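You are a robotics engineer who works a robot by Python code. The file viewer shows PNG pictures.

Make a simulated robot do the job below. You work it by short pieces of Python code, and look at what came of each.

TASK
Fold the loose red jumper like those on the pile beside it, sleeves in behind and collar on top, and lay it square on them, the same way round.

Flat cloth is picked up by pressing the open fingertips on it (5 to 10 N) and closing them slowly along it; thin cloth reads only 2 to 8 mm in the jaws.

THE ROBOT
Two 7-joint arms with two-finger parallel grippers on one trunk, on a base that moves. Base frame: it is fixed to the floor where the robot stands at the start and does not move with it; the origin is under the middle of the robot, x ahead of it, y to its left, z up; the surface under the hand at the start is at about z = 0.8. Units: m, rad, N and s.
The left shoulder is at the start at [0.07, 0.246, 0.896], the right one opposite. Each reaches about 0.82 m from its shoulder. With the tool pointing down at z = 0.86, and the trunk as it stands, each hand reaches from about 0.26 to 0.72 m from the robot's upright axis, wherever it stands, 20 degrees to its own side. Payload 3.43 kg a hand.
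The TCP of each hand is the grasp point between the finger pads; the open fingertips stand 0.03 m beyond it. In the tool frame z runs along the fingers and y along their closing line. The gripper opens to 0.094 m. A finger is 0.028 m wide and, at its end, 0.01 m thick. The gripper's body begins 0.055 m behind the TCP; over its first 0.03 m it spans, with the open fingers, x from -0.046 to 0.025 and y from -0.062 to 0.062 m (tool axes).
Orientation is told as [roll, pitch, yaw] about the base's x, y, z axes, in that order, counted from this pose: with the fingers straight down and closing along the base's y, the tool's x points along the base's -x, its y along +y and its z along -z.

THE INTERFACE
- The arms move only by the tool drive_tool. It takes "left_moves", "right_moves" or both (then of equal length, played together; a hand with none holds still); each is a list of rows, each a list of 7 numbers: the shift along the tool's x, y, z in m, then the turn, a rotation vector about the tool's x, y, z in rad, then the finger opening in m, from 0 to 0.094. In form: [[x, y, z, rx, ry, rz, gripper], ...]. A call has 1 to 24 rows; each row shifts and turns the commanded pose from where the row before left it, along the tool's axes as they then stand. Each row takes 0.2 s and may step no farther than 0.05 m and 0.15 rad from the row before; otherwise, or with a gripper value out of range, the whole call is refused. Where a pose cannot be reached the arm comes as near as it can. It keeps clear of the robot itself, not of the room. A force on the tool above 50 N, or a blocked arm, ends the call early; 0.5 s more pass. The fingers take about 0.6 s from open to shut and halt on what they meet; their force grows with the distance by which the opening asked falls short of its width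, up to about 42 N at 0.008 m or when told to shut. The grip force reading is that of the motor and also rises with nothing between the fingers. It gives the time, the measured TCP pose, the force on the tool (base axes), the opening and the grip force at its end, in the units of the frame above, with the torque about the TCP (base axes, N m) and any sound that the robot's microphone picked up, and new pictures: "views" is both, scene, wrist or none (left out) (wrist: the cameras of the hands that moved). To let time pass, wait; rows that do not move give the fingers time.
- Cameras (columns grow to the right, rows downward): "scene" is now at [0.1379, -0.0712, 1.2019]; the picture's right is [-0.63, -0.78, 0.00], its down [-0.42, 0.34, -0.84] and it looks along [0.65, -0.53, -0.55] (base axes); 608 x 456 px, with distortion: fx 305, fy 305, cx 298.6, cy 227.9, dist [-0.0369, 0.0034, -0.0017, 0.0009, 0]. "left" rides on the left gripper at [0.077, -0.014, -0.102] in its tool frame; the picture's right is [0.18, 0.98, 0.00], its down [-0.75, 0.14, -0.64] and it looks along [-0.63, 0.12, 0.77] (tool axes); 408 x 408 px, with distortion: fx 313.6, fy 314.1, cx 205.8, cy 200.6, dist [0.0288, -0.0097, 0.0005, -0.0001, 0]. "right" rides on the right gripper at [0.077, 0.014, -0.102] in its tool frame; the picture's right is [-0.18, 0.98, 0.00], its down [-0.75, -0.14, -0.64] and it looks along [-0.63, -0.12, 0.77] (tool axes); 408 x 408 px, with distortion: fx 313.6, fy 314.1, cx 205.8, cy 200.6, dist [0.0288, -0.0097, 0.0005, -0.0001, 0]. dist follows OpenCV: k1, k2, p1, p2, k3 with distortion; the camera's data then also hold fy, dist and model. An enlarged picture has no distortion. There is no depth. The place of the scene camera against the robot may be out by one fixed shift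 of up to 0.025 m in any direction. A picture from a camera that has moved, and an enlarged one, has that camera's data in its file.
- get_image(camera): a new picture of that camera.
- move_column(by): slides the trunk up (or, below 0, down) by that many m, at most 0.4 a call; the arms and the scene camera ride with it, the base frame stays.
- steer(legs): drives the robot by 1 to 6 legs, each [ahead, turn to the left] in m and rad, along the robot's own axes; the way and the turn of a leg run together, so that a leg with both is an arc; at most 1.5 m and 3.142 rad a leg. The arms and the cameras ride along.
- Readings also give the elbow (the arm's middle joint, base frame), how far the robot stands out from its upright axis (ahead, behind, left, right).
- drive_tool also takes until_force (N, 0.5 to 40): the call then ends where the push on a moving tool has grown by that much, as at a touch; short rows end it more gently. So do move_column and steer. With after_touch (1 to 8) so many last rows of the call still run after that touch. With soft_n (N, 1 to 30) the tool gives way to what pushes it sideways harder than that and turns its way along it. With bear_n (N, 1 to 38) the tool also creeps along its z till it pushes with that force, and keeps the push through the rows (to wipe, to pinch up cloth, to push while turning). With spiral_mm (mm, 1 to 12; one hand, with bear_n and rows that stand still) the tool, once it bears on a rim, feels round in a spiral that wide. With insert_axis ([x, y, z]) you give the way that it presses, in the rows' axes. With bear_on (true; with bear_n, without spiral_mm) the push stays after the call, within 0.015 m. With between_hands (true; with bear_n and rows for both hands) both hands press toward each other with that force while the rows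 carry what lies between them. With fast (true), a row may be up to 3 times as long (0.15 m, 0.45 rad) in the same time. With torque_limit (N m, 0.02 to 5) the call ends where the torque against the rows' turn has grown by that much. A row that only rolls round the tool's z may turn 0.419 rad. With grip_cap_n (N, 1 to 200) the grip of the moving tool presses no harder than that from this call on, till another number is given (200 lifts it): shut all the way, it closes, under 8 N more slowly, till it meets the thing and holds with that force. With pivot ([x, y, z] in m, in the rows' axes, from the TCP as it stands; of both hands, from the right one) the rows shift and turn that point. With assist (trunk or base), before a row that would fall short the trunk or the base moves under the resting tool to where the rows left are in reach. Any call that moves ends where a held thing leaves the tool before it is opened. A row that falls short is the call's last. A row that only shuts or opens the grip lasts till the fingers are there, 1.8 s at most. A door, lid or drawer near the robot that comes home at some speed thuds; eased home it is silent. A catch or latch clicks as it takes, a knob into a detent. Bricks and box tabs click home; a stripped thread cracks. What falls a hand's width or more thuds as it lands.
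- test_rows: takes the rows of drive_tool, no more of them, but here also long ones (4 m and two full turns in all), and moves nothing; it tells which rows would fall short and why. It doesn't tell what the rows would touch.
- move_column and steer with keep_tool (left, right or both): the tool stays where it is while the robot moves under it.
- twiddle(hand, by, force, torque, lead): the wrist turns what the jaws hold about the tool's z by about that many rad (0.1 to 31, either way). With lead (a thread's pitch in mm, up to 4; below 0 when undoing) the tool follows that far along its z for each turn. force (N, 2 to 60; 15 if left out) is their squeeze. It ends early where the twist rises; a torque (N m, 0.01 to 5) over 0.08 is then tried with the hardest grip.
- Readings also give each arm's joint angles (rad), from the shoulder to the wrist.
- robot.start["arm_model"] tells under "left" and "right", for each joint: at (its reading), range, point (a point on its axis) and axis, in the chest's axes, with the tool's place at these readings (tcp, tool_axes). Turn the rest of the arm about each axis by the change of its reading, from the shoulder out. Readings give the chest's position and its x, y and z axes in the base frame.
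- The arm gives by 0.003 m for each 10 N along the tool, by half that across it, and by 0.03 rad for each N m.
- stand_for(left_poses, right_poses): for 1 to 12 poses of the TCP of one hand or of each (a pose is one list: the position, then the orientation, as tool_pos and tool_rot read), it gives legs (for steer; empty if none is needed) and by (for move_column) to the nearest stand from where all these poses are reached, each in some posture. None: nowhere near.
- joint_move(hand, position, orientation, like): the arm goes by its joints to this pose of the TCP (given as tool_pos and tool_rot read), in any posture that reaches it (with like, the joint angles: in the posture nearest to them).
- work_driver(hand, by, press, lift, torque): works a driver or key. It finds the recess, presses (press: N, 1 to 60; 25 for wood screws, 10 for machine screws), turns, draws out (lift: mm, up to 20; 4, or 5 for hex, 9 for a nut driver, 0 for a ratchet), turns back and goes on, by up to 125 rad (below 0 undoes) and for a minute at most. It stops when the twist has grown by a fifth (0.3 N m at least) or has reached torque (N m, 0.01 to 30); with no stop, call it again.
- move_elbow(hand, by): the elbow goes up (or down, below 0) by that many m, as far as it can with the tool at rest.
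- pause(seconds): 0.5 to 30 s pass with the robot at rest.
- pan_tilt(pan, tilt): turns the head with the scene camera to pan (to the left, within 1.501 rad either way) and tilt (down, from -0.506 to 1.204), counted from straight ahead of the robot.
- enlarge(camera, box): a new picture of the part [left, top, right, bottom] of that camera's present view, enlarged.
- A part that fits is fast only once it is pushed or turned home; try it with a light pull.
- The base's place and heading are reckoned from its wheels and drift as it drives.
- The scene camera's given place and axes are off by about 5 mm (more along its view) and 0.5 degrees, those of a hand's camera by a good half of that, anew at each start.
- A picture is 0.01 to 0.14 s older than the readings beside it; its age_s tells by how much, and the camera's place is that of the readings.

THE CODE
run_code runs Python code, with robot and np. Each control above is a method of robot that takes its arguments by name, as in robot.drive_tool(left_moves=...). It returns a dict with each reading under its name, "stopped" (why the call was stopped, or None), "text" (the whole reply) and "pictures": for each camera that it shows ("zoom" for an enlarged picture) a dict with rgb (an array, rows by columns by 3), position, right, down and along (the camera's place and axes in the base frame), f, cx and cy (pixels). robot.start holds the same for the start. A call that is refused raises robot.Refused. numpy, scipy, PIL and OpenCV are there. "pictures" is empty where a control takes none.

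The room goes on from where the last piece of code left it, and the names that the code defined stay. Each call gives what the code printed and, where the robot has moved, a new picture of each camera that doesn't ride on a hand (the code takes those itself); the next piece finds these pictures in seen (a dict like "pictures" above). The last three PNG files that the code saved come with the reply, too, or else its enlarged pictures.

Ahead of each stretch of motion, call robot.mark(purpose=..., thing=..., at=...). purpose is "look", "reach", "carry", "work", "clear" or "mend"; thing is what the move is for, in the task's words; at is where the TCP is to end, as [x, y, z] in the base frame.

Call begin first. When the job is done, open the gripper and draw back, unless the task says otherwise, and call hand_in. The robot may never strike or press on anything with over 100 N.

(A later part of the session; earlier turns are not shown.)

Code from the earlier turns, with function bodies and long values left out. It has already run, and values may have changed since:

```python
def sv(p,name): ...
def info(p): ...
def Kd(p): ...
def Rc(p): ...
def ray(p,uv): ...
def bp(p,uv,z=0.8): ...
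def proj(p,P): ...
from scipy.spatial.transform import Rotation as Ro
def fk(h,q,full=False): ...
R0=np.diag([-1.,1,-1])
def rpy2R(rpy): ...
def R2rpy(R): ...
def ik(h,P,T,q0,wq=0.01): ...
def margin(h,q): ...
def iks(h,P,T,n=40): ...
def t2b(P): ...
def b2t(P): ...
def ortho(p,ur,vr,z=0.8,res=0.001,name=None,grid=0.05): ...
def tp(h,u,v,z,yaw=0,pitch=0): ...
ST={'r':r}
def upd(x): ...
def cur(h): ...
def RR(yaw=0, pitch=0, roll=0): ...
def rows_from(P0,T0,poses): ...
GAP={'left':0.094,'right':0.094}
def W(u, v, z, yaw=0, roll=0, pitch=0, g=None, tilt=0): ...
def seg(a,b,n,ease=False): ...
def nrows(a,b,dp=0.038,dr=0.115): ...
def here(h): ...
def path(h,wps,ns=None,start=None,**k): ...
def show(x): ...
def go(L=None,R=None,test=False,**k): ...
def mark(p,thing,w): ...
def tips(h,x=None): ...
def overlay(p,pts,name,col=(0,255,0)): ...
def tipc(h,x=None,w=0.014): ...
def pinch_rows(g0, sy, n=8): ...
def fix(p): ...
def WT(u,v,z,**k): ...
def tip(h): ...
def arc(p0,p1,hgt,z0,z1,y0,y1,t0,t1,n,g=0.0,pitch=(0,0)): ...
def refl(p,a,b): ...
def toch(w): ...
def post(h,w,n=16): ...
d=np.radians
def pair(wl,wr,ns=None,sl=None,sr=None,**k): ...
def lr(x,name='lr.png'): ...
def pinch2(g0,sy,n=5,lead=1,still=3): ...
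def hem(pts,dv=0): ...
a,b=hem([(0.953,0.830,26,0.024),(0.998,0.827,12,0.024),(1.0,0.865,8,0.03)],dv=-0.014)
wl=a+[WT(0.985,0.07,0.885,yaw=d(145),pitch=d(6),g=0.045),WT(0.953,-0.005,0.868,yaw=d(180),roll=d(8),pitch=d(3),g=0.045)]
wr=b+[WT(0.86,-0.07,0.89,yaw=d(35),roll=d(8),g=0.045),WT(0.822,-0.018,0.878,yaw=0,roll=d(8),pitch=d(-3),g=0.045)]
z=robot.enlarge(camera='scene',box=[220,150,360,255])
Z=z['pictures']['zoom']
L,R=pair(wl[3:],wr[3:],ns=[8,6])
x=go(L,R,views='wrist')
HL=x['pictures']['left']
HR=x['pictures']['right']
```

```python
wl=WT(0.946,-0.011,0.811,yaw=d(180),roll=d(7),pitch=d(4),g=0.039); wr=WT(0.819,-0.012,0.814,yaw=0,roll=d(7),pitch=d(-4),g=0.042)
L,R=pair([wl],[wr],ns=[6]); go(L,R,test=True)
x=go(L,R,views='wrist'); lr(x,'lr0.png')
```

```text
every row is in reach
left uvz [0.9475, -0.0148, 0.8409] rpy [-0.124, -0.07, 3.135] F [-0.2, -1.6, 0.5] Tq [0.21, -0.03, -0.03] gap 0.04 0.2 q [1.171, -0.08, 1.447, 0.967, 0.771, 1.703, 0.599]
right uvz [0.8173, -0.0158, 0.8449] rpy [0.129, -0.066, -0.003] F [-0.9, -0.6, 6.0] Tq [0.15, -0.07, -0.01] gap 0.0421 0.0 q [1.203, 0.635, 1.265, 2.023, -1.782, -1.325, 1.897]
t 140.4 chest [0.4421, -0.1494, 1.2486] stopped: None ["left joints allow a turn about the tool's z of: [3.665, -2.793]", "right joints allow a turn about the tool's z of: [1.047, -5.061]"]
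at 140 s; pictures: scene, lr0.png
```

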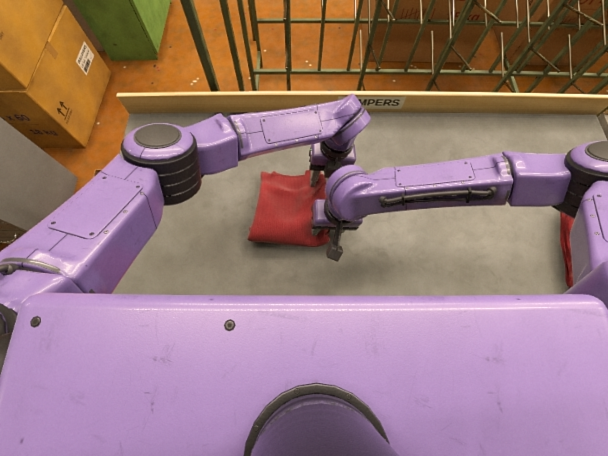

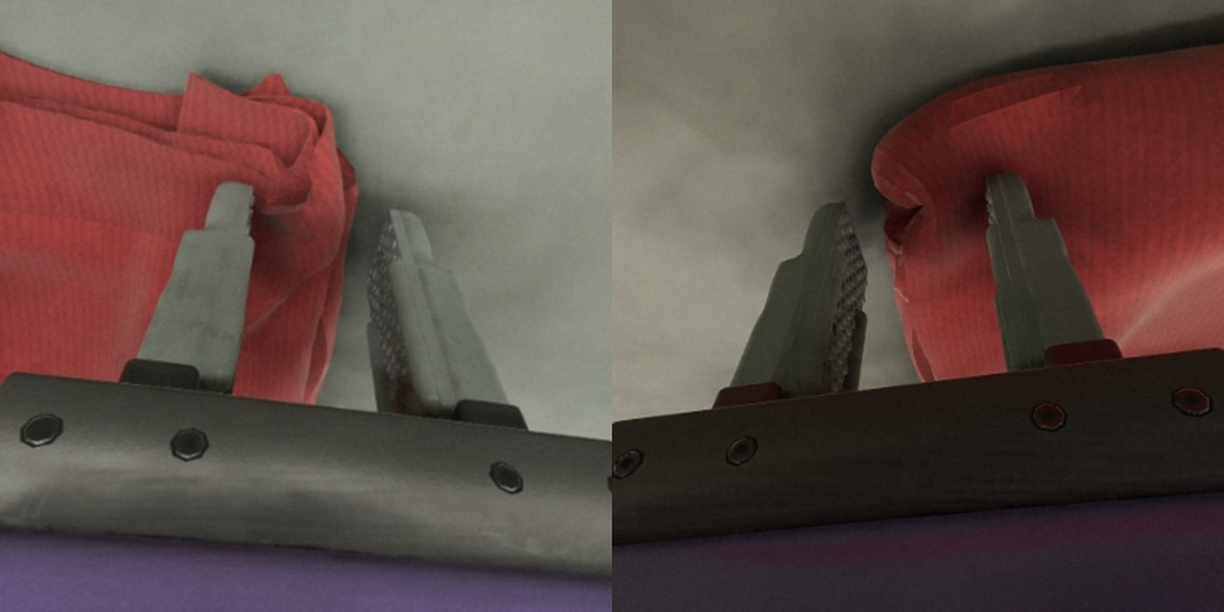

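```python
wl=WT(0.946,-0.011,0.809,yaw=d(180),roll=d(11),pitch=d(4),g=0.040); wr=WT(0.819,-0.011,0.8105,yaw=0,roll=d(17),pitch=d(-4),g=0.042)
L,R=pair([wl],[wr],ns=[3])
robot.mark(purpose='work',thing='right edge of the folded jumper',at=t2b([0.948,0.0,0.84]).tolist())
x=go(L,R)
x=upd(robot.drive_tool(left_moves=pinch2(0.040,-1,n=6),right_moves=pinch2(0.042,1,n=6),bear_n=8,views='wrist')); GAP['left']=GAP['right']=0; show(x)
lr(x); print(tip('left'),tip('right'))
z=robot.enlarge(camera='scene',box=[230,150,370,255]); Z=z['pictures']['zoom']; sv(Z,'z1.png')
```

```text
left uvz [0.9479, -0.0168, 0.8383] rpy [-0.19, -0.068, -3.137] F [0.1, -1.6, -0.2] Tq [0.24, 0.01, -0.03] gap 0.04 0.2 q [1.178, -0.152, 1.408, 0.873, 0.764, 1.745, 0.576]
right uvz [0.8167, -0.02, 0.8402] rpy [0.3, -0.07, -0.005] F [-0.6, -0.3, 8.6] Tq [0.01, 0.15, -0.02] gap 0.0423 0.1 q [1.126, 0.759, 1.307, 2.049, -1.876, -1.101, 1.721]
t 141.5 chest [0.4417, -0.1493, 1.2487] stopped: None ["left joints allow a turn about the tool's z of: [3.665, -2.618]", "right joints allow a turn about the tool's z of: [1.396, -6.109]"]
left uvz [0.9474, 0.0007, 0.8361] rpy [-0.194, -0.066, -3.134] F [-2.0, -4.1, 6.3] Tq [0.4, -0.05, -0.02] gap 0.0079 13.4 q [1.182, -0.082, 1.401, 0.956, 0.761, 1.742, 0.599]
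right uvz [0.8167, -0.0027, 0.8454] rpy [0.3, -0.075, -0.003] F [0.2, -1.7, 8.3] Tq [-0.06, -0.07, -0.01] gap 0.0085 34.9 q [1.14, 0.703, 1.307, 2.039, -1.873, -1.124, 1.77]
t 144.1 chest [0.4411, -0.1494, 1.2487] stopped: None ["left joints allow a turn about the tool's z of: [3.665, -2.967]", "right joints allow a turn about the tool's z of: [1.222, -6.109]"]
[0.94537102 0.00645634 0.80672686] [0.81884449 0.00615941 0.81682047]
at 144 s; pictures: scene, lr.png, z1.png
```

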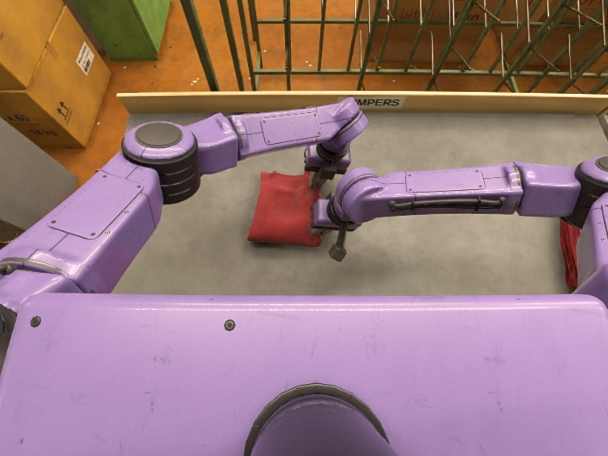

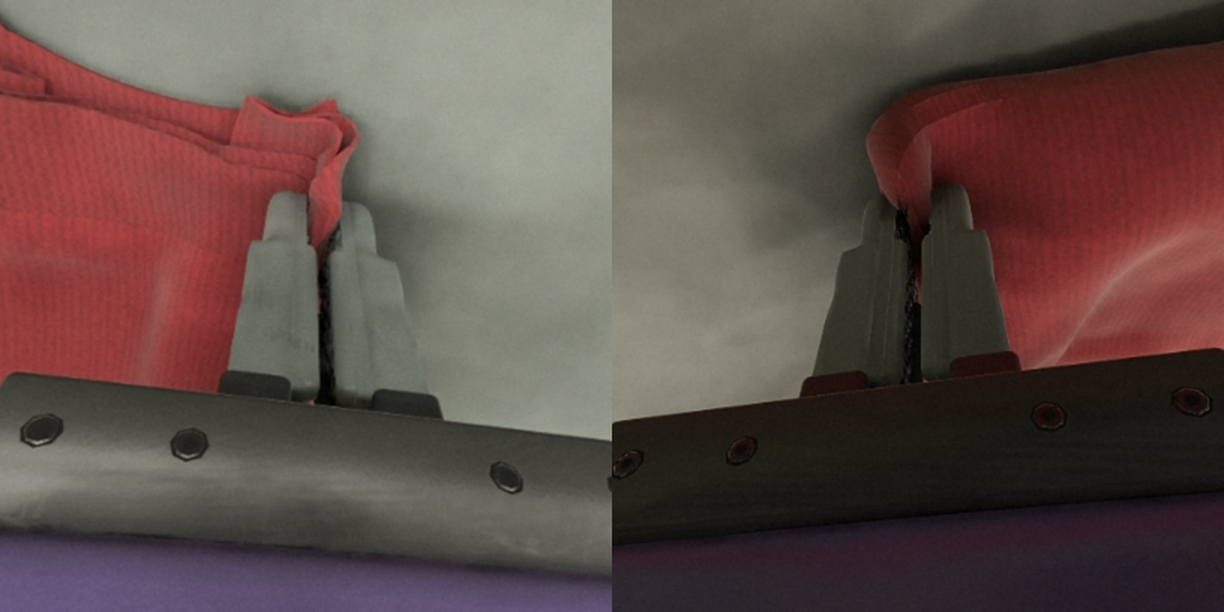

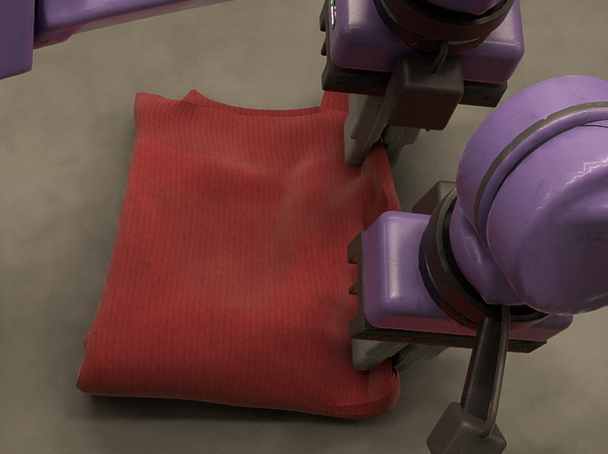

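```python
def edge(pts,uf=0.9455,un=0.819):
    return [WT(uf,v,z,yaw=d(180),roll=d(r_),pitch=d(4),g=0) for v,z,r_ in pts],[WT(un,v,z+dz,yaw=0,roll=d(r_+dr),pitch=d(-4),g=0) for (v,z,r_),(dz,dr) in zip(pts,np.linspace((0.008,4),(0,0),len(pts)))]
L,R=pair(*edge([(0.009,0.83,10),(0.02,0.86,8),(0.04,0.89,5)]),ns=[2,2,2]); go(L,R,test=True)
mark('carry','folded red jumper',L[-1])
x=go(L,R,views='wrist'); lr(x)
z=robot.enlarge(camera='scene',box=[220,140,380,260]); Z=z['pictures']['zoom']; sv(Z,'z1.png')
```

```text
every row is in reach
left uvz [0.9488, 0.0391, 0.916] rpy [-0.087, -0.072, 3.141] F [-1.3, -2.1, -1.6] Tq [0.32, -0.11, -0.05] gap 0.0076 11.6 q [1.311, 0.202, 1.485, 1.36, 0.817, 1.805, 0.632]
right uvz [0.8172, 0.0379, 0.9169] rpy [0.084, -0.068, 0.008] F [0.5, -0.7, -0.5] Tq [0.07, -0.02, 0.02] gap 0.0079 33.3 q [1.361, 0.452, 1.321, 2.037, -1.529, -1.522, 2.08]
t 146.1 chest [0.4424, -0.1501, 1.2495] stopped: None ["left joints allow a turn about the tool's z of: [3.665, -3.491]", "right joints allow a turn about the tool's z of: [0.873, -5.061]"]
at 147 s; pictures: scene, lr.png, z1.png
```

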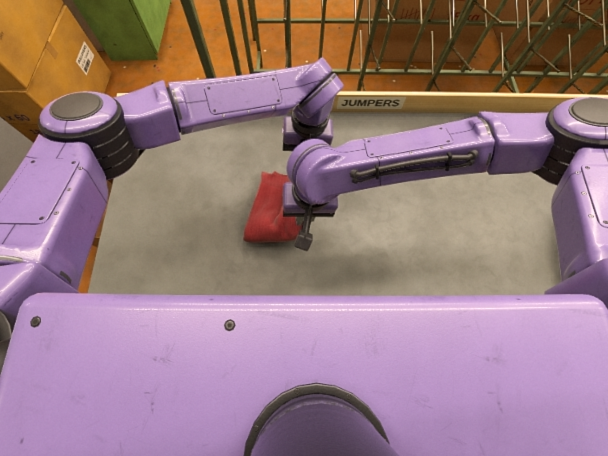

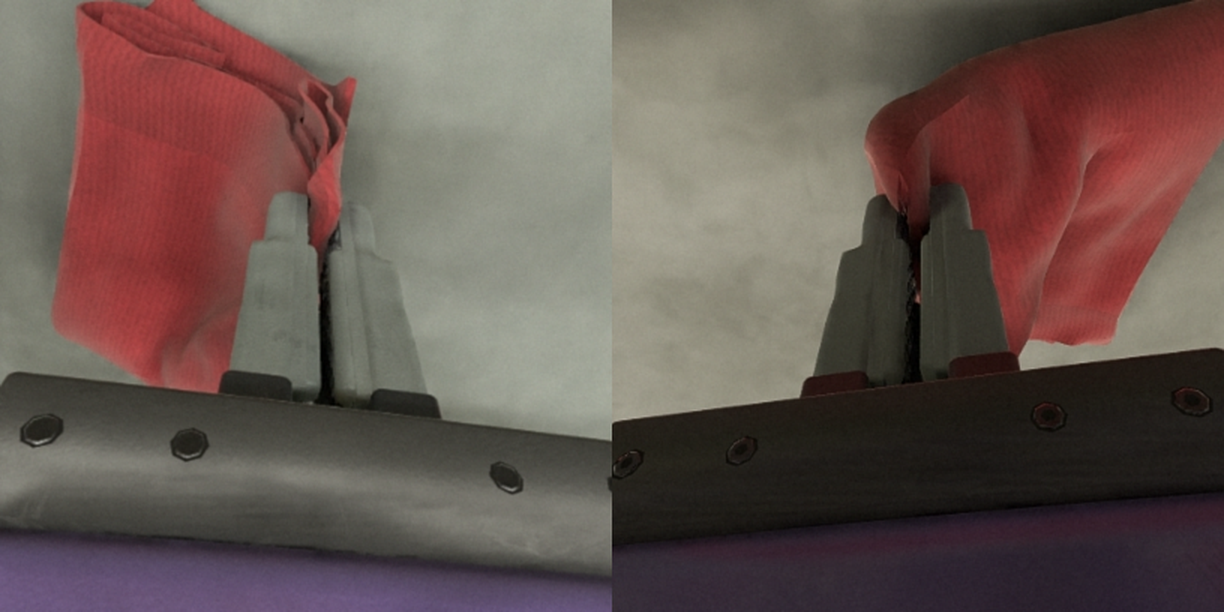

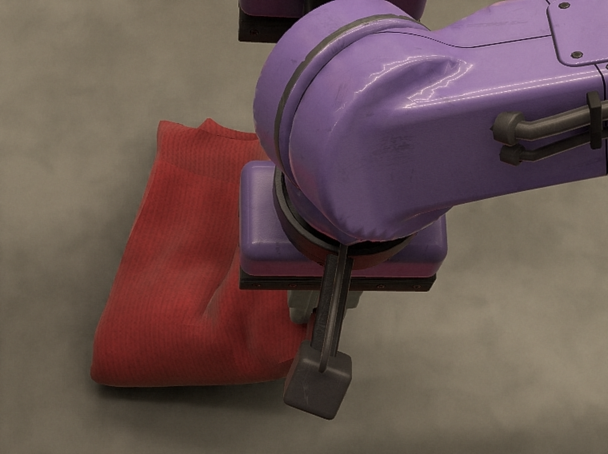

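```python
def edge2(pts,uf=0.9455,un=0.819):
    return [WT(uf,v,z,yaw=d(180),roll=d(r_),pitch=d(4),g=0) for v,z,r_ in pts],[WT(un,v,z,yaw=0,roll=d(r_),pitch=d(-4),g=0) for v,z,r_ in pts]
L,R=pair(*edge2([(0.07,0.925,3),(0.098,0.96,1),(0.108,1.0,0),(0.09,1.05,0),(0.06,1.10,0)]),ns=[2,2,2,3,3]); go(L,R,test=True)
mark('carry','folded red jumper',L[-1])
x=go(L,R,views='wrist'); lr(x)
z=robot.enlarge(camera='scene',box=[200,90,400,240]); Z=z['pictures']['zoom']; sv(Z,'z1.png')
def basepose():
    x=ST['r']; c=b2t(x['chest position']); a=b2t(x['chest axes'][0]); return np.array([c[0],c[1],np.arctan2(a[1],a[0])])
def simlegs(p,legs):
    p=np.array(p,float)
    for s,a in legs:
        k=s if abs(a)<1e-6 else s*np.sin(a/2)/(a/2)
        p=p+[k*np.cos(p[2]+a/2),k*np.sin(p[2]+a/2),a]; print(np.round(p,3))
    return p
print(basepose()); simlegs(basepose(),[[-0.33,-0.58],[0.1,-0.72],[0.3,0],[0.17,0.53]]);
```

```text
every row is in reach
left uvz [0.9468, 0.0604, 1.1298] rpy [0.0, -0.07, 3.14] F [-0.2, -1.6, -0.8] Tq [0.24, -0.01, -0.03] gap 0.0076 11.7 q [1.672, 0.356, 1.648, 1.557, 1.005, 2.112, 0.508]
right uvz [0.8173, 0.0609, 1.1293] rpy [0.002, -0.07, -0.001] F [-0.2, -0.9, -0.7] Tq [0.14, -0.09, 0.02] gap 0.0079 33.0 q [1.817, 0.354, 1.578, 2.025, -0.787, -1.892, 2.262]
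t 151.5 chest [0.4428, -0.1495, 1.2486] stopped: None ["left joints allow a turn about the tool's z of: [3.491, -2.967]", "right joints allow a turn about the tool's z of: [1.92, -5.934]"]
[ 0.46481222  0.04870001 -0.01548974]
[ 0.154  0.147 -0.595]
[ 0.211  0.067 -1.315]
[ 0.287 -0.224 -1.315]
[ 0.37  -0.369 -0.785]
at 152 s; pictures: scene, lr.png, z1.png
```

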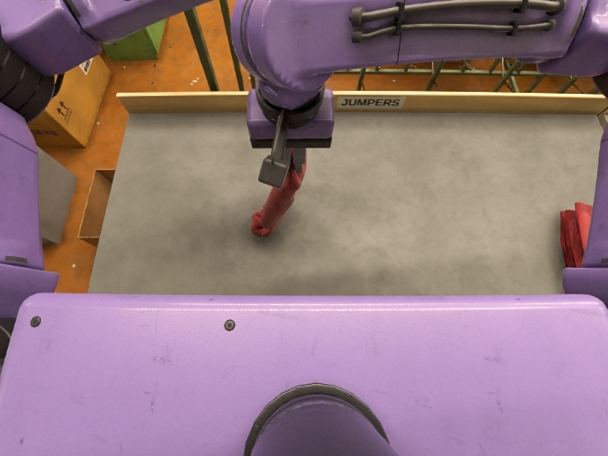

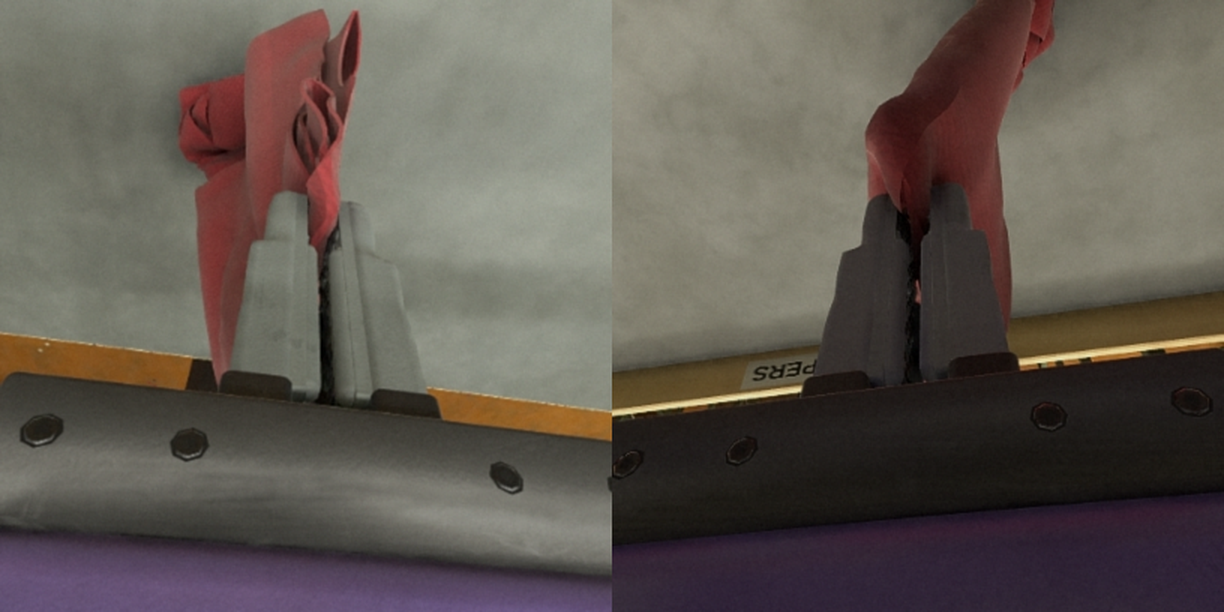

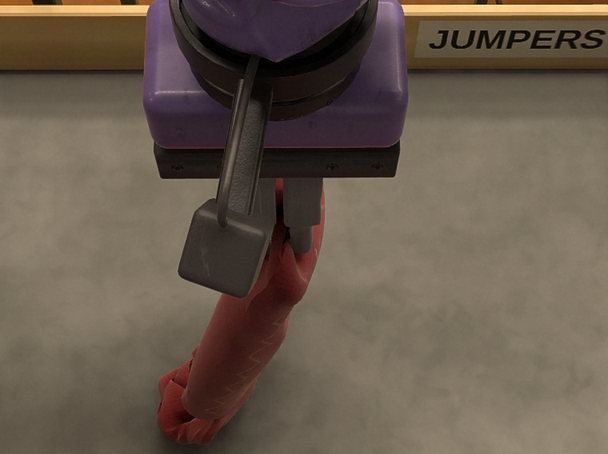

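```python
def tri(obs):
    A=np.zeros((3,3)); b=np.zeros(3)
    for p,uv in obs:
        v=ray(p,[uv])[0]; v/=np.linalg.norm(v); M=np.eye(3)-np.outer(v,v); A+=M; b+=M@np.array(p['position'])
    X=np.linalg.solve(A,b)
    return np.round(b2t(X),3),[np.round(proj(p,X)[0]-uv,1).tolist() for p,uv in obs]
HL=x['pictures']['left']
print(tri([(fix(Z),(185,420)),(HL,(140,80))]))
robot.mark(purpose='carry',thing='folded red jumper',at=t2b([0.72,-0.70,1.13]).tolist())
x=upd(robot.steer(legs=[[-0.33,-0.58],[0.1,-0.72],[0.3,0],[0.17,0.53]])); show(x); print(basepose())
xl=robot.get_image(camera='left'); xr=robot.get_image(camera='right')
lr({'pictures':{'left':xl['pictures']['left'],'right':xr['pictures']['right']}})
```

```text
(array([0.833, 0.141, 0.794]), [[3.9, 0.2], [-2.4, -0.3]])
left uvz [0.7055, -0.7122, 1.1305] rpy [-0.002, -0.066, 2.355] F [-1.3, -0.3, -0.8] Tq [0.09, -0.14, -0.06] gap 0.0074 10.8 q [1.674, 0.356, 1.646, 1.557, 1.005, 2.11, 0.51]
right uvz [0.6141, -0.6205, 1.1293] rpy [0.002, -0.066, -0.786] F [-0.1, -0.8, -0.8] Tq [0.05, -0.04, -0.07] gap 0.0077 32.4 q [1.822, 0.354, 1.573, 2.023, -0.784, -1.885, 2.255]
t 159.9 chest [0.1656, -0.4935, 1.2487] stopped: None []
[ 0.35625047 -0.37954079 -0.80076593]
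at 160 s; pictures: scene, lr.png
```

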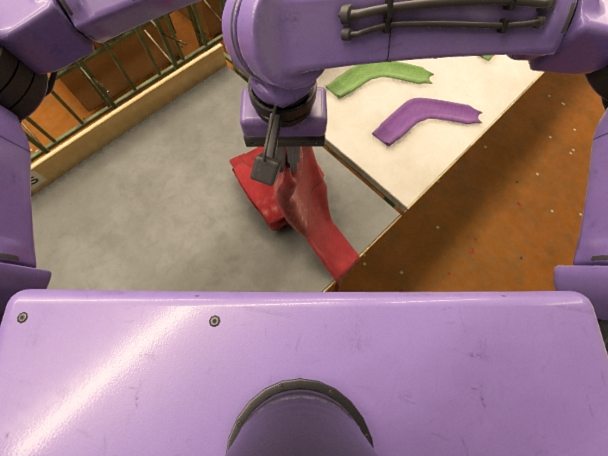

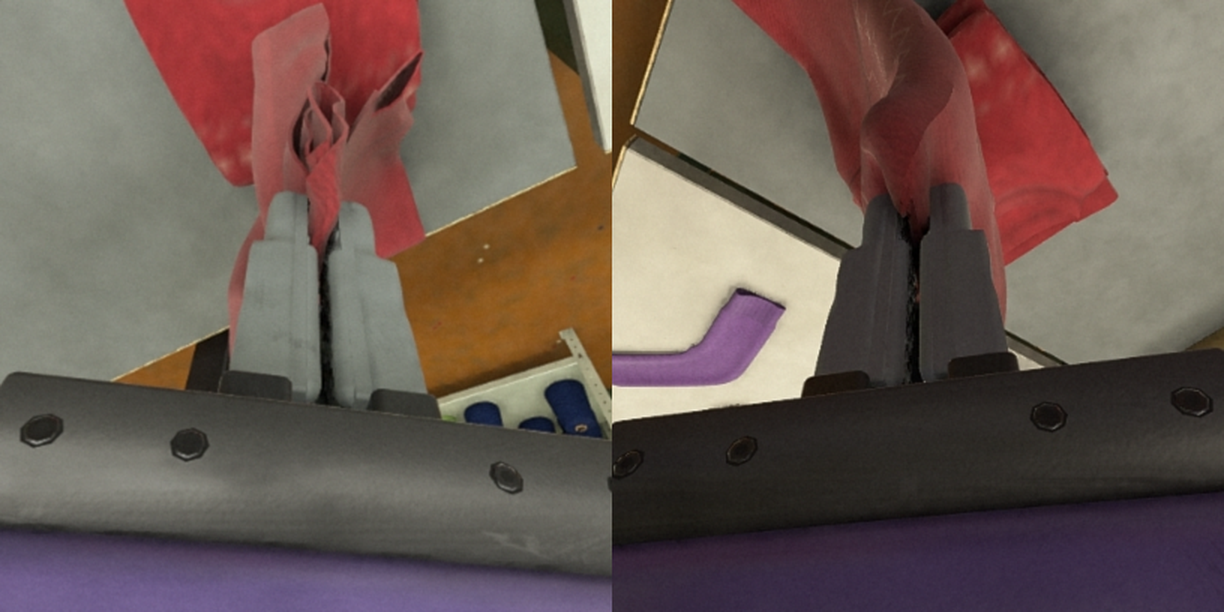

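```python
S9=seen['scene']
z=robot.enlarge(camera='scene',box=[205,135,405,295]); Z=z['pictures']['zoom']; sv(Z,'z1.png')
z=robot.enlarge(camera='right',box=[60,0,360,200]); sv(z['pictures']['zoom'],'z2.png')
z=robot.enlarge(camera='left',box=[70,0,330,200]); sv(z['pictures']['zoom'],'z3.png')
print(np.round(b2t(bp(fix(S9),[(337,279),(359,256),(310,235),(333,217)],0.803)),3))
print(np.round(b2t(bp(fix(S9),[(274,230),(232,170)],0.81)),3),np.round(b2t(bp(fix(S9),[(230,161)],0.86)),3))
```

```text
[[ 0.466 -0.608  0.803]
 [ 0.465 -0.685  0.803]
 [ 0.584 -0.643  0.803]
 [ 0.575 -0.717  0.803]]
[[ 0.653 -0.59   0.81 ]
 [ 0.852 -0.63   0.81 ]] [[ 0.844 -0.63   0.86 ]]
at 164 s; pictures: z1.png, z2.png, z3.png
```

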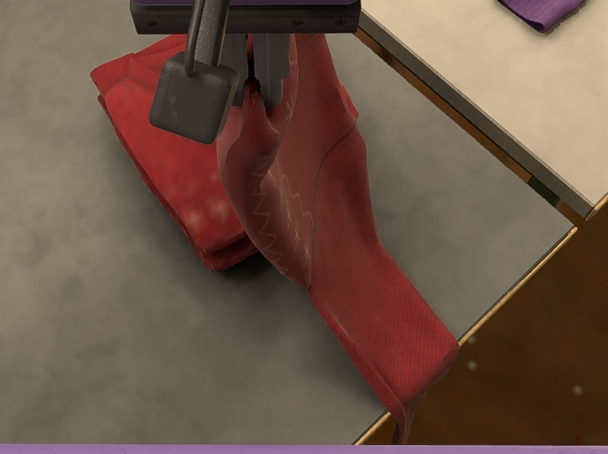

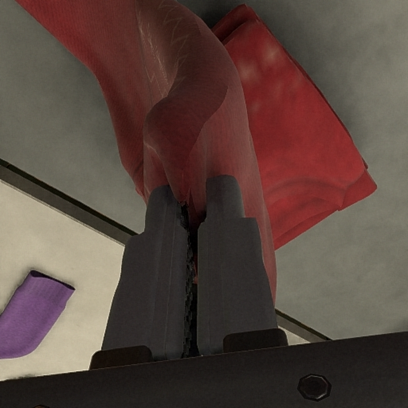

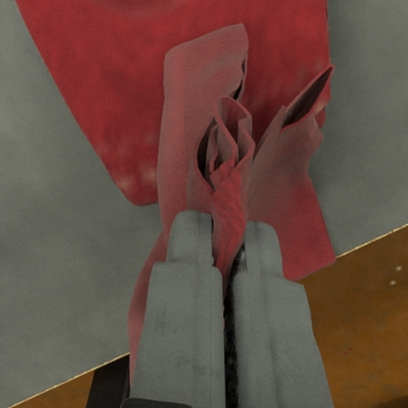

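```python
def r2b(P):
    x=ST['r']; c=np.array(x['chest position']); CA=np.array(x['chest axes']).T; h=np.arctan2(CA[1,0],CA[0,0])
    return np.array([c[0],c[1],0])+Ro.from_euler('z',h).as_matrix()@np.array(P,float),h
P0,T0=cur('right')
for xx in (-0.08,-0.15):
    h=r2b([0,0,0])[1]
    ps=[(r2b(p)[0],rpy2R([0,0,h+yw]),0.0) for p,yw in (([0.4,-0.3,0.9],0),([0.2,-0.35,0.72],0),([xx,-0.3,0.7],-0.3),([xx,0,0.7],0))]
    print(robot.test_rows(right_moves=rows_from(P0,T0,ps))['text'][:200])
# table edges and pile in the present odometry frame
print(np.round(b2t(bp(fix(S9),[(326,290),(402,216),(326,151),(224,65),(32,197)],0.8)),3))
# wrist range for the lay-down, by the arm model (chest frame)
def chainik(h,poses,q):
    for P,T in poses:
        q,e1,e2=ik(h,P,T,np.array(q),0.02)
    return np.round(q,2),round(e1,4),round(e2,3),np.round(fk(h,q,True)[2][3],2)
for rot in (135,150,165,180):
    out=[]
    for h,yaw0,s in (('left',180,1),('right',0,-1)):
        poses=[]
        for t in np.linspace(0,1,12):
            a=d(rot*t); c=np.array([0.42-0.04*t,0.12*t,1.13-0.28*t-1.249])
            poses.append((c+s*0.065*np.array([np.cos(a),np.sin(a),0]),rpy2R([0,0,d(yaw0)+a])))
        out.append(chainik(h,poses,ST['r'][h+'_joint angles']))
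    print(rot,out)
```

```text
right hand would fall short: row 4 (row 4: the arm would meet the robot's body; short by 0.17 m and 0.157 rad; no clear posture reaches the last pose from here; it does with the base -0.2 m ahead and 
right hand would fall short: row 4 (row 4: the arm would meet the robot's body; short by 0.17 m and 0.157 rad; no clear posture reaches the last pose from here; it does with the base 0.1 m ahead and 0
[[ 0.467 -0.572  0.8  ]
 [ 0.454 -0.84   0.8  ]
 [ 0.72  -0.85   0.8  ]
 [ 1.166 -0.867  0.8  ]
 [ 1.18  -0.211  0.8  ]]
135 [(array([0.59, 0.94, 1.89, 2.17, 0.29, 1.77, 2.98]), np.float64(0.0), np.float64(0.0), array([ 0.19,  0.46, -0.16])), (array([ 1.01,  0.08,  1.61,  1.36, -1.58, -1.75, -0.51]), np.float64(0.0), np.float64(0.0), array([ 0.32, -0.24, -0.15]))]
150 [(array([ 0.23,  0.78,  2.24,  2.19, -0.03,  2.03,  2.98]), np.float64(0.0), np.float64(0.0), array([ 0.14,  0.43, -0.21])), (array([ 1.  ,  0.01,  1.64,  1.27, -1.6 , -1.76, -0.81]), np.float64(0.0), np.float64(0.0), array([ 0.31, -0.22, -0.16]))]
165 [(array([ 0.03,  0.58,  2.43,  2.19, -0.34,  2.23,  2.98]), np.float64(0.0), np.float64(0.0), array([ 0.1 ,  0.39, -0.25])), (array([ 0.99, -0.05,  1.66,  1.18, -1.61, -1.76, -1.1 ]), np.float64(0.0), np.float64(0.0), array([ 0.31, -0.2 , -0.16]))]
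180 [(array([-0.11,  0.36,  2.54,  2.17, -0.64,  2.37,  2.98]), np.float64(0.0), np.float64(0.0), array([ 0.07,  0.33, -0.28])), (array([ 0.98, -0.12,  1.68,  1.09, -1.63, -1.76, -1.38]), np.float64(0.0), np.float64(0.0), array([ 0.31, -0.18, -0.15]))]
at 164 s; pictures: scene
```

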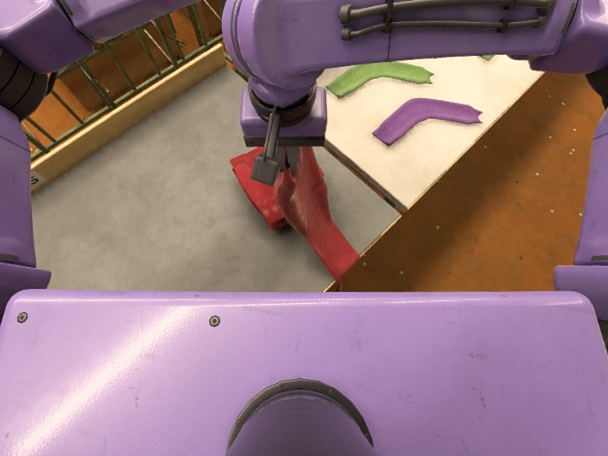

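```python
def WR(x,y,z,yaw=0,roll=0,pitch=0,fr=0,g=0.0):
    # fingertip pose in the robot's own frame; roll/pitch/yaw are counted in a frame turned by fr
    P,h=r2b([x,y,z])
    T=Ro.from_euler('z',h+fr).as_matrix()@Ro.from_euler('y',pitch).as_matrix()@Ro.from_euler('x',roll).as_matrix()@Ro.from_euler('z',yaw).as_matrix()@R0
    return (P-0.03*T[:,2],T,g)
def hold(cx,cy,z,rot,tw=0,roll=0,s=0.0633):
    a=d(rot); e=np.array([np.cos(a),np.sin(a)])*s
    return WR(cx+e[0],cy+e[1],z,yaw=d(180-tw),roll=d(roll),pitch=d(4),fr=a),WR(cx-e[0],cy-e[1],z,yaw=0,roll=d(roll),pitch=d(-4),fr=a)
def holdpath(keys,ns):
    L=[];R=[]
    for a,b,n in zip(keys[:-1],keys[1:],ns):
        for i in range(1,n+1):
            l_,r_=hold(*(np.array(a)+(np.array(b)-np.array(a))*i/n)); L.append(l_); R.append(r_)
    return L,R
k0=(0.4175,0.017,1.10,0,0,0)
print(hold(*k0)[0][0]-cur('left')[0],hold(*k0)[1][0]-cur('right')[0])
for rot,tw,ye in ((180,60,0.12),(180,45,0.12),(170,35,0.12),(160,25,0.08),(150,20,0.05),(180,35,0.18)):
    L,R=holdpath([k0,(0.40,0.0,1.25,70,0,0),(0.40,ye-0.25,1.12,rot-25,tw,0),(0.40,ye,0.83,rot,tw,25)],[6,8,10])
    print(rot,tw,ye); go(L,R,test=True)
```

```text
[-0.00172102 -0.00157468 -0.00057308] [-0.00044001  0.00022253  0.00062692]
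180 60 0.12
right hand would fall short: row 23, 24 (row 23: the arm would meet the robot's body; short by 0.016 m and 0.017 rad; no clear posture reaches the last pose from here; it does with the base 0.1 m ahead and 0.0 to the left and the trunk moved by -0.15; it does with the tool turned by [0.175, -0.489, -0.035] rad about the base axes; with assist the robot looks for a place from which the rows are in reach)
180 45 0.12
right hand would fall short: row 23, 24 (row 23: the arm would meet the robot's body; short by 0.016 m and 0.017 rad; no clear posture reaches the last pose from here; it does with the base 0.1 m ahead and 0.0 to the left and the trunk moved by -0.15; it does with the tool turned by [0.175, -0.489, -0.035] rad about the base axes; with assist the robot looks for a place from which the rows are in reach)
170 35 0.12
right hand would fall short: row 23, 24 (row 23: the arm would meet the robot's body; short by 0.01 m and 0.017 rad; no clear posture reaches the last pose from here; it does with the base 0.1 m ahead and 0.0 to the left and the trunk moved by -0.15; it does with the tool turned by [0.087, -0.524, -0.035] rad about the base axes; with assist the robot looks for a place from which the rows are in reach)
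160 25 0.08
right hand would fall short: row 24 (row 24: the arm would meet the robot's body; short by 0.01 m and 0.017 rad; no clear posture reaches the last pose from here; it does with the base 0.1 m ahead and 0.0 to the left; it does with the tool turned by [0.0, -0.262, -0.017] rad about the base axes; with assist the robot looks for a place from which the rows are in reach)
150 20 0.05
every row is in reach
180 35 0.18
right hand would fall short: row 22, 23, 24 (row 22: joint 2 at its end (1 is at the shoulder); short by 0.03 m and 0.052 rad; no clear posture reaches the last pose from here; with assist the robot looks for a place from which the rows are in reach)
at 164 s; pictures: scene
```

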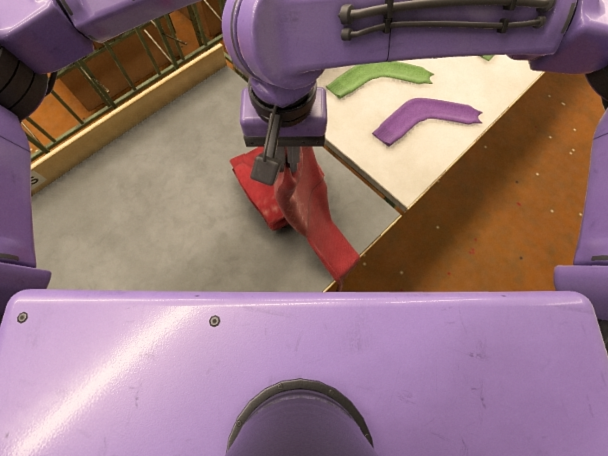

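```python
KH=(0.43,-0.17,1.32,140,15,0); KM=(0.42,-0.17,1.11,150,25,0); KE=(0.385,0.08,0.825,177,37,12)
for kh,km,ke in ((KH,KM,KE),((0.42,-0.12,1.30,140,15,0),(0.42,-0.15,1.10,150,25,0),(0.385,0.06,0.825,175,35,10))):
    L,R=holdpath([k0,(0.42,-0.02,1.28,70,0,0),kh,km,ke],[6,6,4,8])
    go(L,R,test=True)
simlegs(basepose(),[[-0.25,-0.55],[-0.26,0.55],[0.24,0.49],[0,0.58]]);
```

```text
every row is in reach
every row is in reach
[ 0.239 -0.162 -1.351]
[ 0.117  0.064 -0.801]
[ 0.319 -0.062 -0.311]
[ 0.319 -0.062  0.269]
at 164 s; pictures: scene
```

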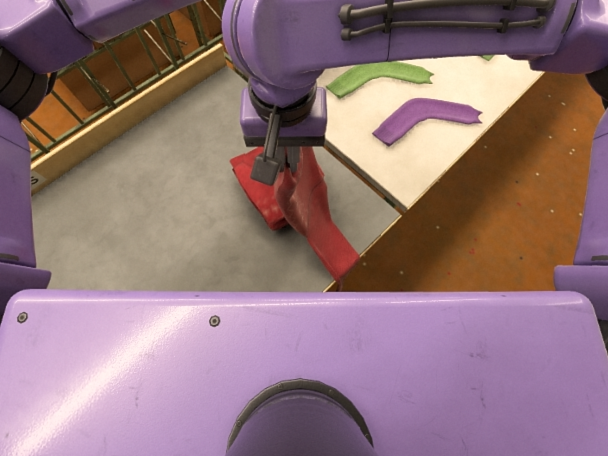

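```python
robot.mark(purpose='mend',thing='red jumper with its sleeve out',at=t2b([0.42,-0.24,1.13]).tolist())
x=upd(robot.steer(legs=[[-0.25,-0.55],[-0.26,0.55]])); show(x); print(basepose())
sv(x['pictures']['scene'],'s0.png')
L,R=holdpath([k0,(0.42,-0.02,1.28,70,0,0),KH],[12,12]); go(L,R,test=True)
mark('mend','red jumper with its sleeve out',L[-1])
x=go(L,R,views='wrist'); lr(x)
```

```text
left uvz [0.47, -0.2646, 1.1296] rpy [-0.002, -0.068, 2.359] F [-1.2, 0.3, -0.7] Tq [-0.02, -0.13, -0.07] gap 0.0074 10.8 q [1.674, 0.356, 1.646, 1.557, 1.005, 2.11, 0.51]
right uvz [0.3782, -0.1729, 1.1287] rpy [0.002, -0.065, -0.781] F [0.0, -0.5, -0.6] Tq [0.02, -0.02, -0.07] gap 0.0077 31.9 q [1.826, 0.354, 1.569, 2.021, -0.782, -1.88, 2.25]
t 167.8 chest [0.1367, 0.0114, 1.2486] stopped: None []
[ 0.11950329  0.06734845 -0.79792037]
every row is in reach
left uvz [0.2931, -0.2928, 1.35] rpy [0.017, -0.07, -1.762] F [-1.2, -0.9, -1.0] Tq [0.06, -0.17, -0.02] gap 0.0072 10.2 q [2.053, -0.148, 1.948, 1.162, 0.845, 2.555, 2.611]
right uvz [0.3026, -0.4232, 1.3502] rpy [-0.002, -0.064, 1.645] F [0.1, -0.2, -0.3] Tq [0.09, -0.03, -0.1] gap 0.0074 30.3 q [2.265, 0.719, 1.449, 1.429, 0.045, -2.594, -0.576]
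t 173.5 chest [0.1372, 0.0123, 1.2485] stopped: None ["left joints allow a turn about the tool's z of: [5.76, -0.524]", "right joints allow a turn about the tool's z of: [4.887, -2.618]"]
at 174 s; pictures: scene, s0.png, lr.png
```

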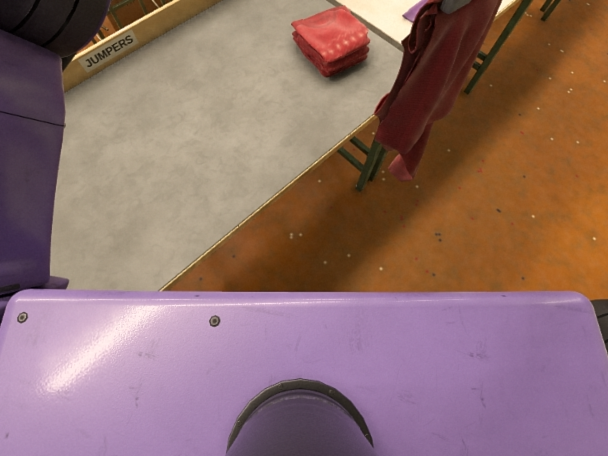

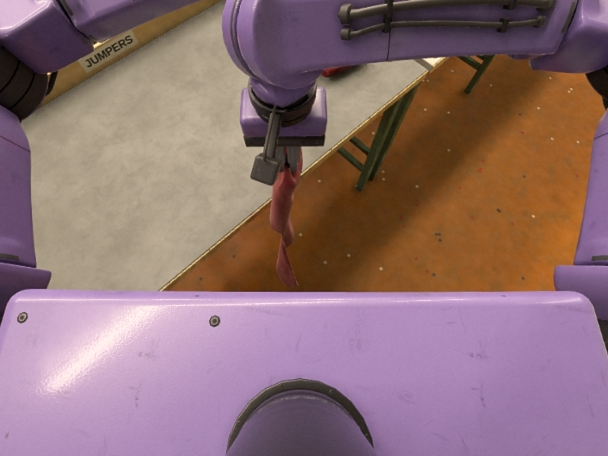

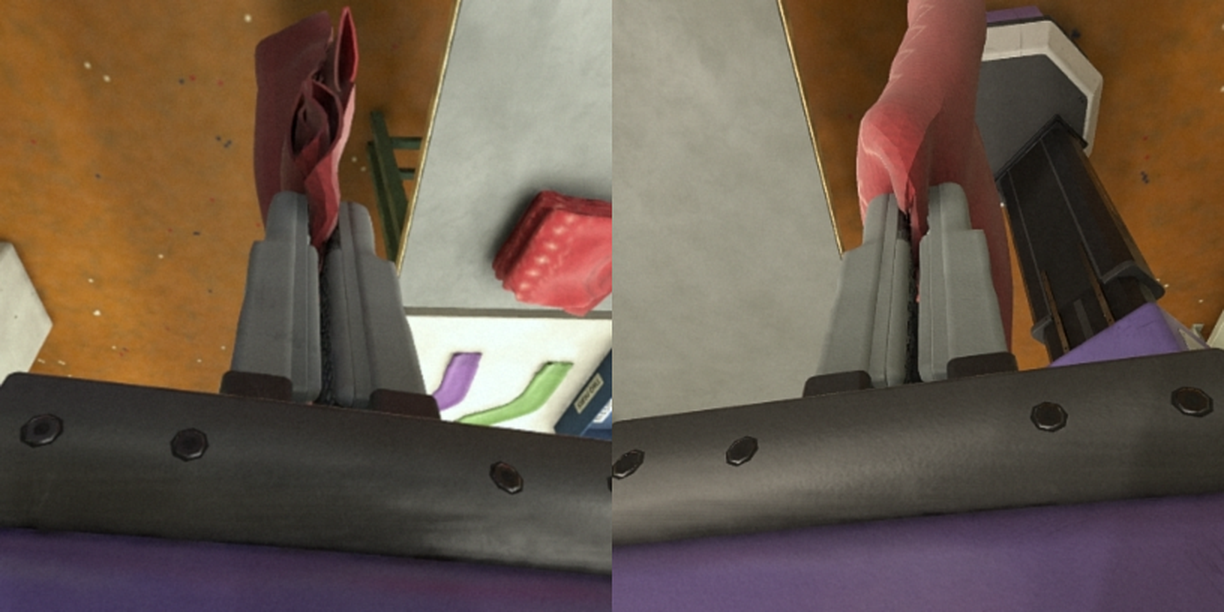

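```python
S10=seen['scene']
z=robot.enlarge(camera='scene',box=[310,0,560,188]); sv(z['pictures']['zoom'],'z1.png')
z=robot.enlarge(camera='scene',box=[275,0,385,83]); ZP2=z['pictures']['zoom']; sv(ZP2,'z2.png')
HR=x['pictures']['right']
print(np.round((bp(HR,[((975-612)/1.5,55/1.5),((1045-612)/1.5,50/1.5),((1090-612)/1.5,90/1.5)],0.25)-ST['r']['chest position'])@np.array(ST['r']['chest axes']).T,3))
for zz in (0.75,0.8,0.85,0.9): print(zz,np.round(b2t(bp(fix(S10),[(400,176)],zz)),3))
```

```text
[[ 0.205 -0.094 -0.998]
 [ 0.085 -0.204 -0.999]
 [-0.071 -0.216 -0.999]]
0.75 [[ 0.299 -0.515  0.75 ]]
0.8 [[ 0.292 -0.48   0.8  ]]
0.85 [[ 0.285 -0.445  0.85 ]]
0.9 [[ 0.278 -0.41   0.9  ]]
at 176 s; pictures: z1.png, z2.png
```

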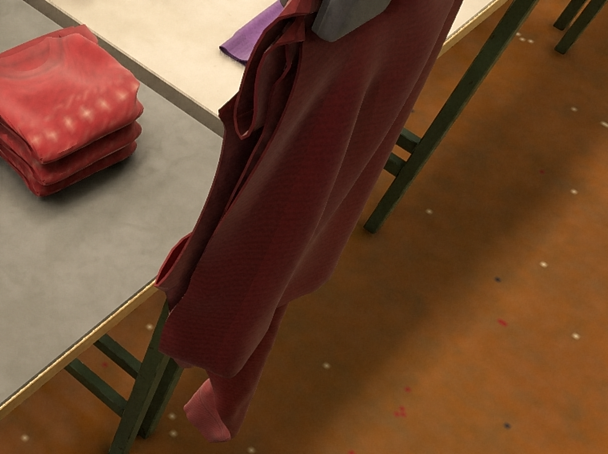

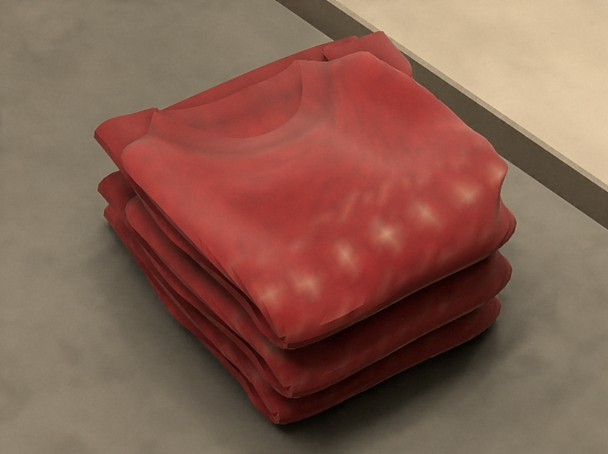

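```python
robot.mark(purpose='mend',thing='red jumper with its sleeve out',at=t2b([0.74,-0.10,1.14]).tolist())
x=upd(robot.steer(legs=[[0.24,0.49]])); print(basepose(),x['stopped']); sv(x['pictures']['scene'],'s0.png')
L,R=holdpath([KH,KM],[8]); go(L,R,test=True)
x=go(L,R,views='scene'); sv(x['pictures']['scene'],'s1.png')
x=upd(robot.steer(legs=[[0,0.58]])); print(basepose(),x['stopped'])
xl=robot.get_image(camera='left'); xr=robot.get_image(camera='right')
lr({'pictures':{'left':xl['pictures']['left'],'right':xr['pictures']['right']}})
```

```text
[ 0.31664454 -0.05665795 -0.30488891] None
every row is in reach
left uvz [0.6231, -0.2962, 1.1396] rpy [0.024, -0.063, -1.265] F [-0.7, -1.4, -0.6] Tq [0.12, -0.14, -0.03] gap 0.0072 10.8 q [1.508, -0.086, 1.841, 1.604, 0.621, 2.288, 3.007]
right uvz [0.7115, -0.3927, 1.1394] rpy [0.005, -0.07, 2.308] F [0.0, 0.1, 0.0] Tq [0.07, 0.0, -0.08] gap 0.0072 29.5 q [1.761, 0.913, 1.567, 1.834, -0.635, -2.094, -0.962]
t 181.2 chest [0.2652, -0.1834, 1.2493] stopped: None ["left joints allow a turn about the tool's z of: [6.283, -0.524]", "right joints allow a turn about the tool's z of: [5.411, -2.618]"]
[ 0.31729586 -0.05591918  0.29972836] None
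at 184 s; pictures: scene, s0.png, s1.png, lr.png
```

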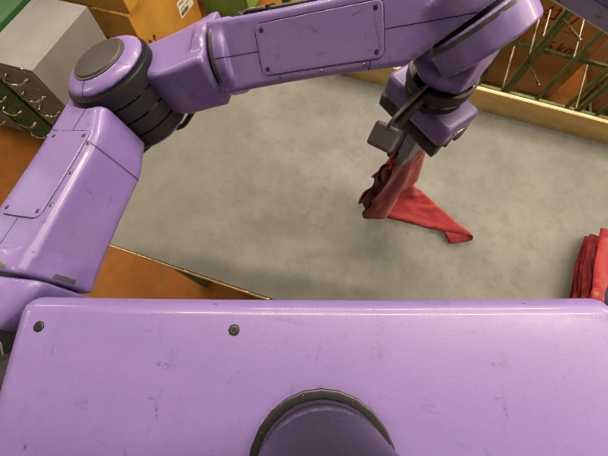

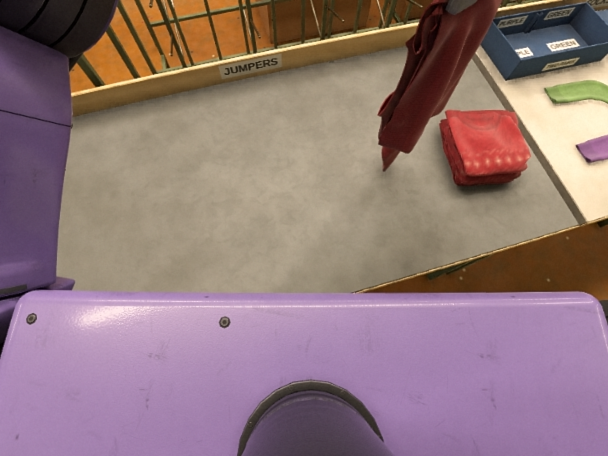

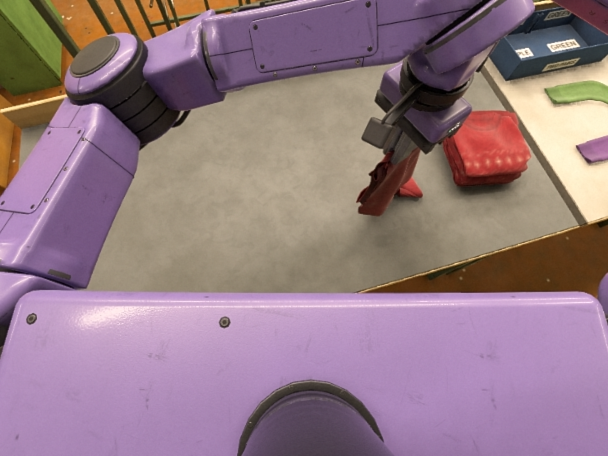

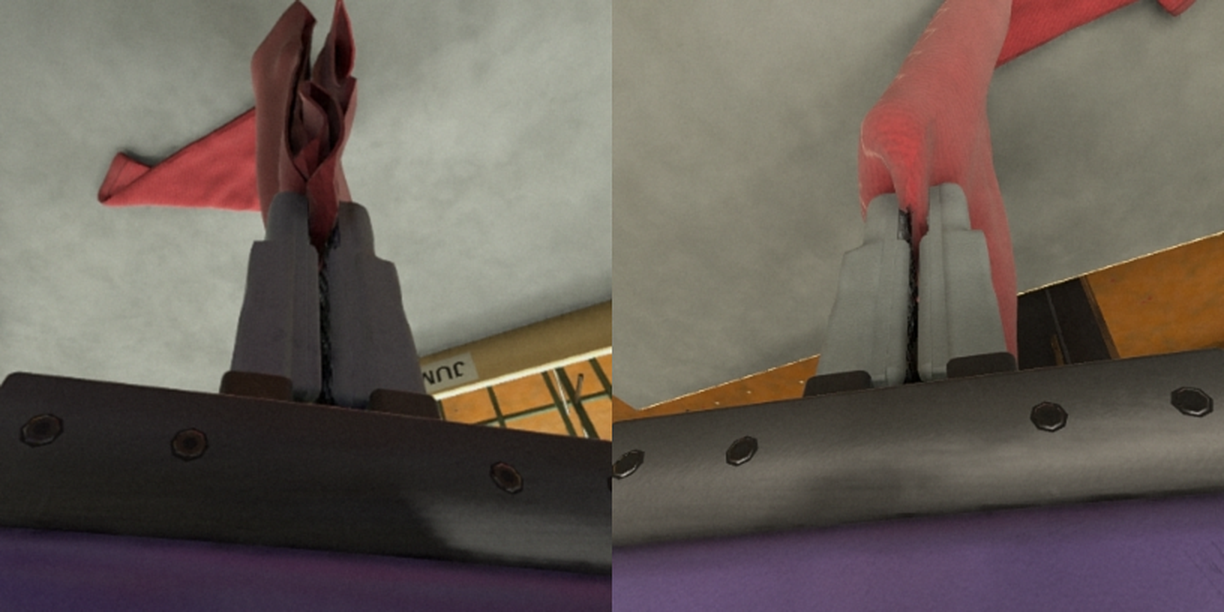

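```python
KE=(0.385,0.08,0.823,177,37,12)
L,R=holdpath([KM,(0.41,-0.09,1.05,160,30,3),(0.40,-0.01,0.97,168,33,6),(0.39,0.05,0.89,174,36,10),KE],[4,4,4,4]); go(L,R,test=True)
mark('mend','red jumper with its sleeve out',L[-1])
x=go(L,R,views='wrist'); lr(x)
z=robot.enlarge(camera='scene',box=[220,130,480,295]); Z=z['pictures']['zoom']; sv(Z,'z1.png')
```

```text
every row is in reach
left uvz [0.5965, 0.1242, 0.8525] rpy [-0.129, -0.18, -0.396] F [1.4, -1.4, 0.1] Tq [0.18, 0.04, 0.0] gap 0.0072 10.4 q [0.155, 0.679, 2.267, 2.192, 0.042, 1.813, 2.902]
right uvz [0.7231, 0.1567, 0.8537] rpy [0.209, -0.068, -2.891] F [0.1, -0.5, 2.7] Tq [0.0, 0.04, -0.08] gap 0.007 29.2 q [1.204, -0.18, 1.381, 0.969, -1.244, -1.803, -1.316]
t 191.6 chest [0.2647, -0.1834, 1.2495] stopped: None ["left joints allow a turn about the tool's z of: [6.283, -0.524]", "right joints allow a turn about the tool's z of: [4.538, -1.571]"]
at 192 s; pictures: scene, lr.png, z1.png
```

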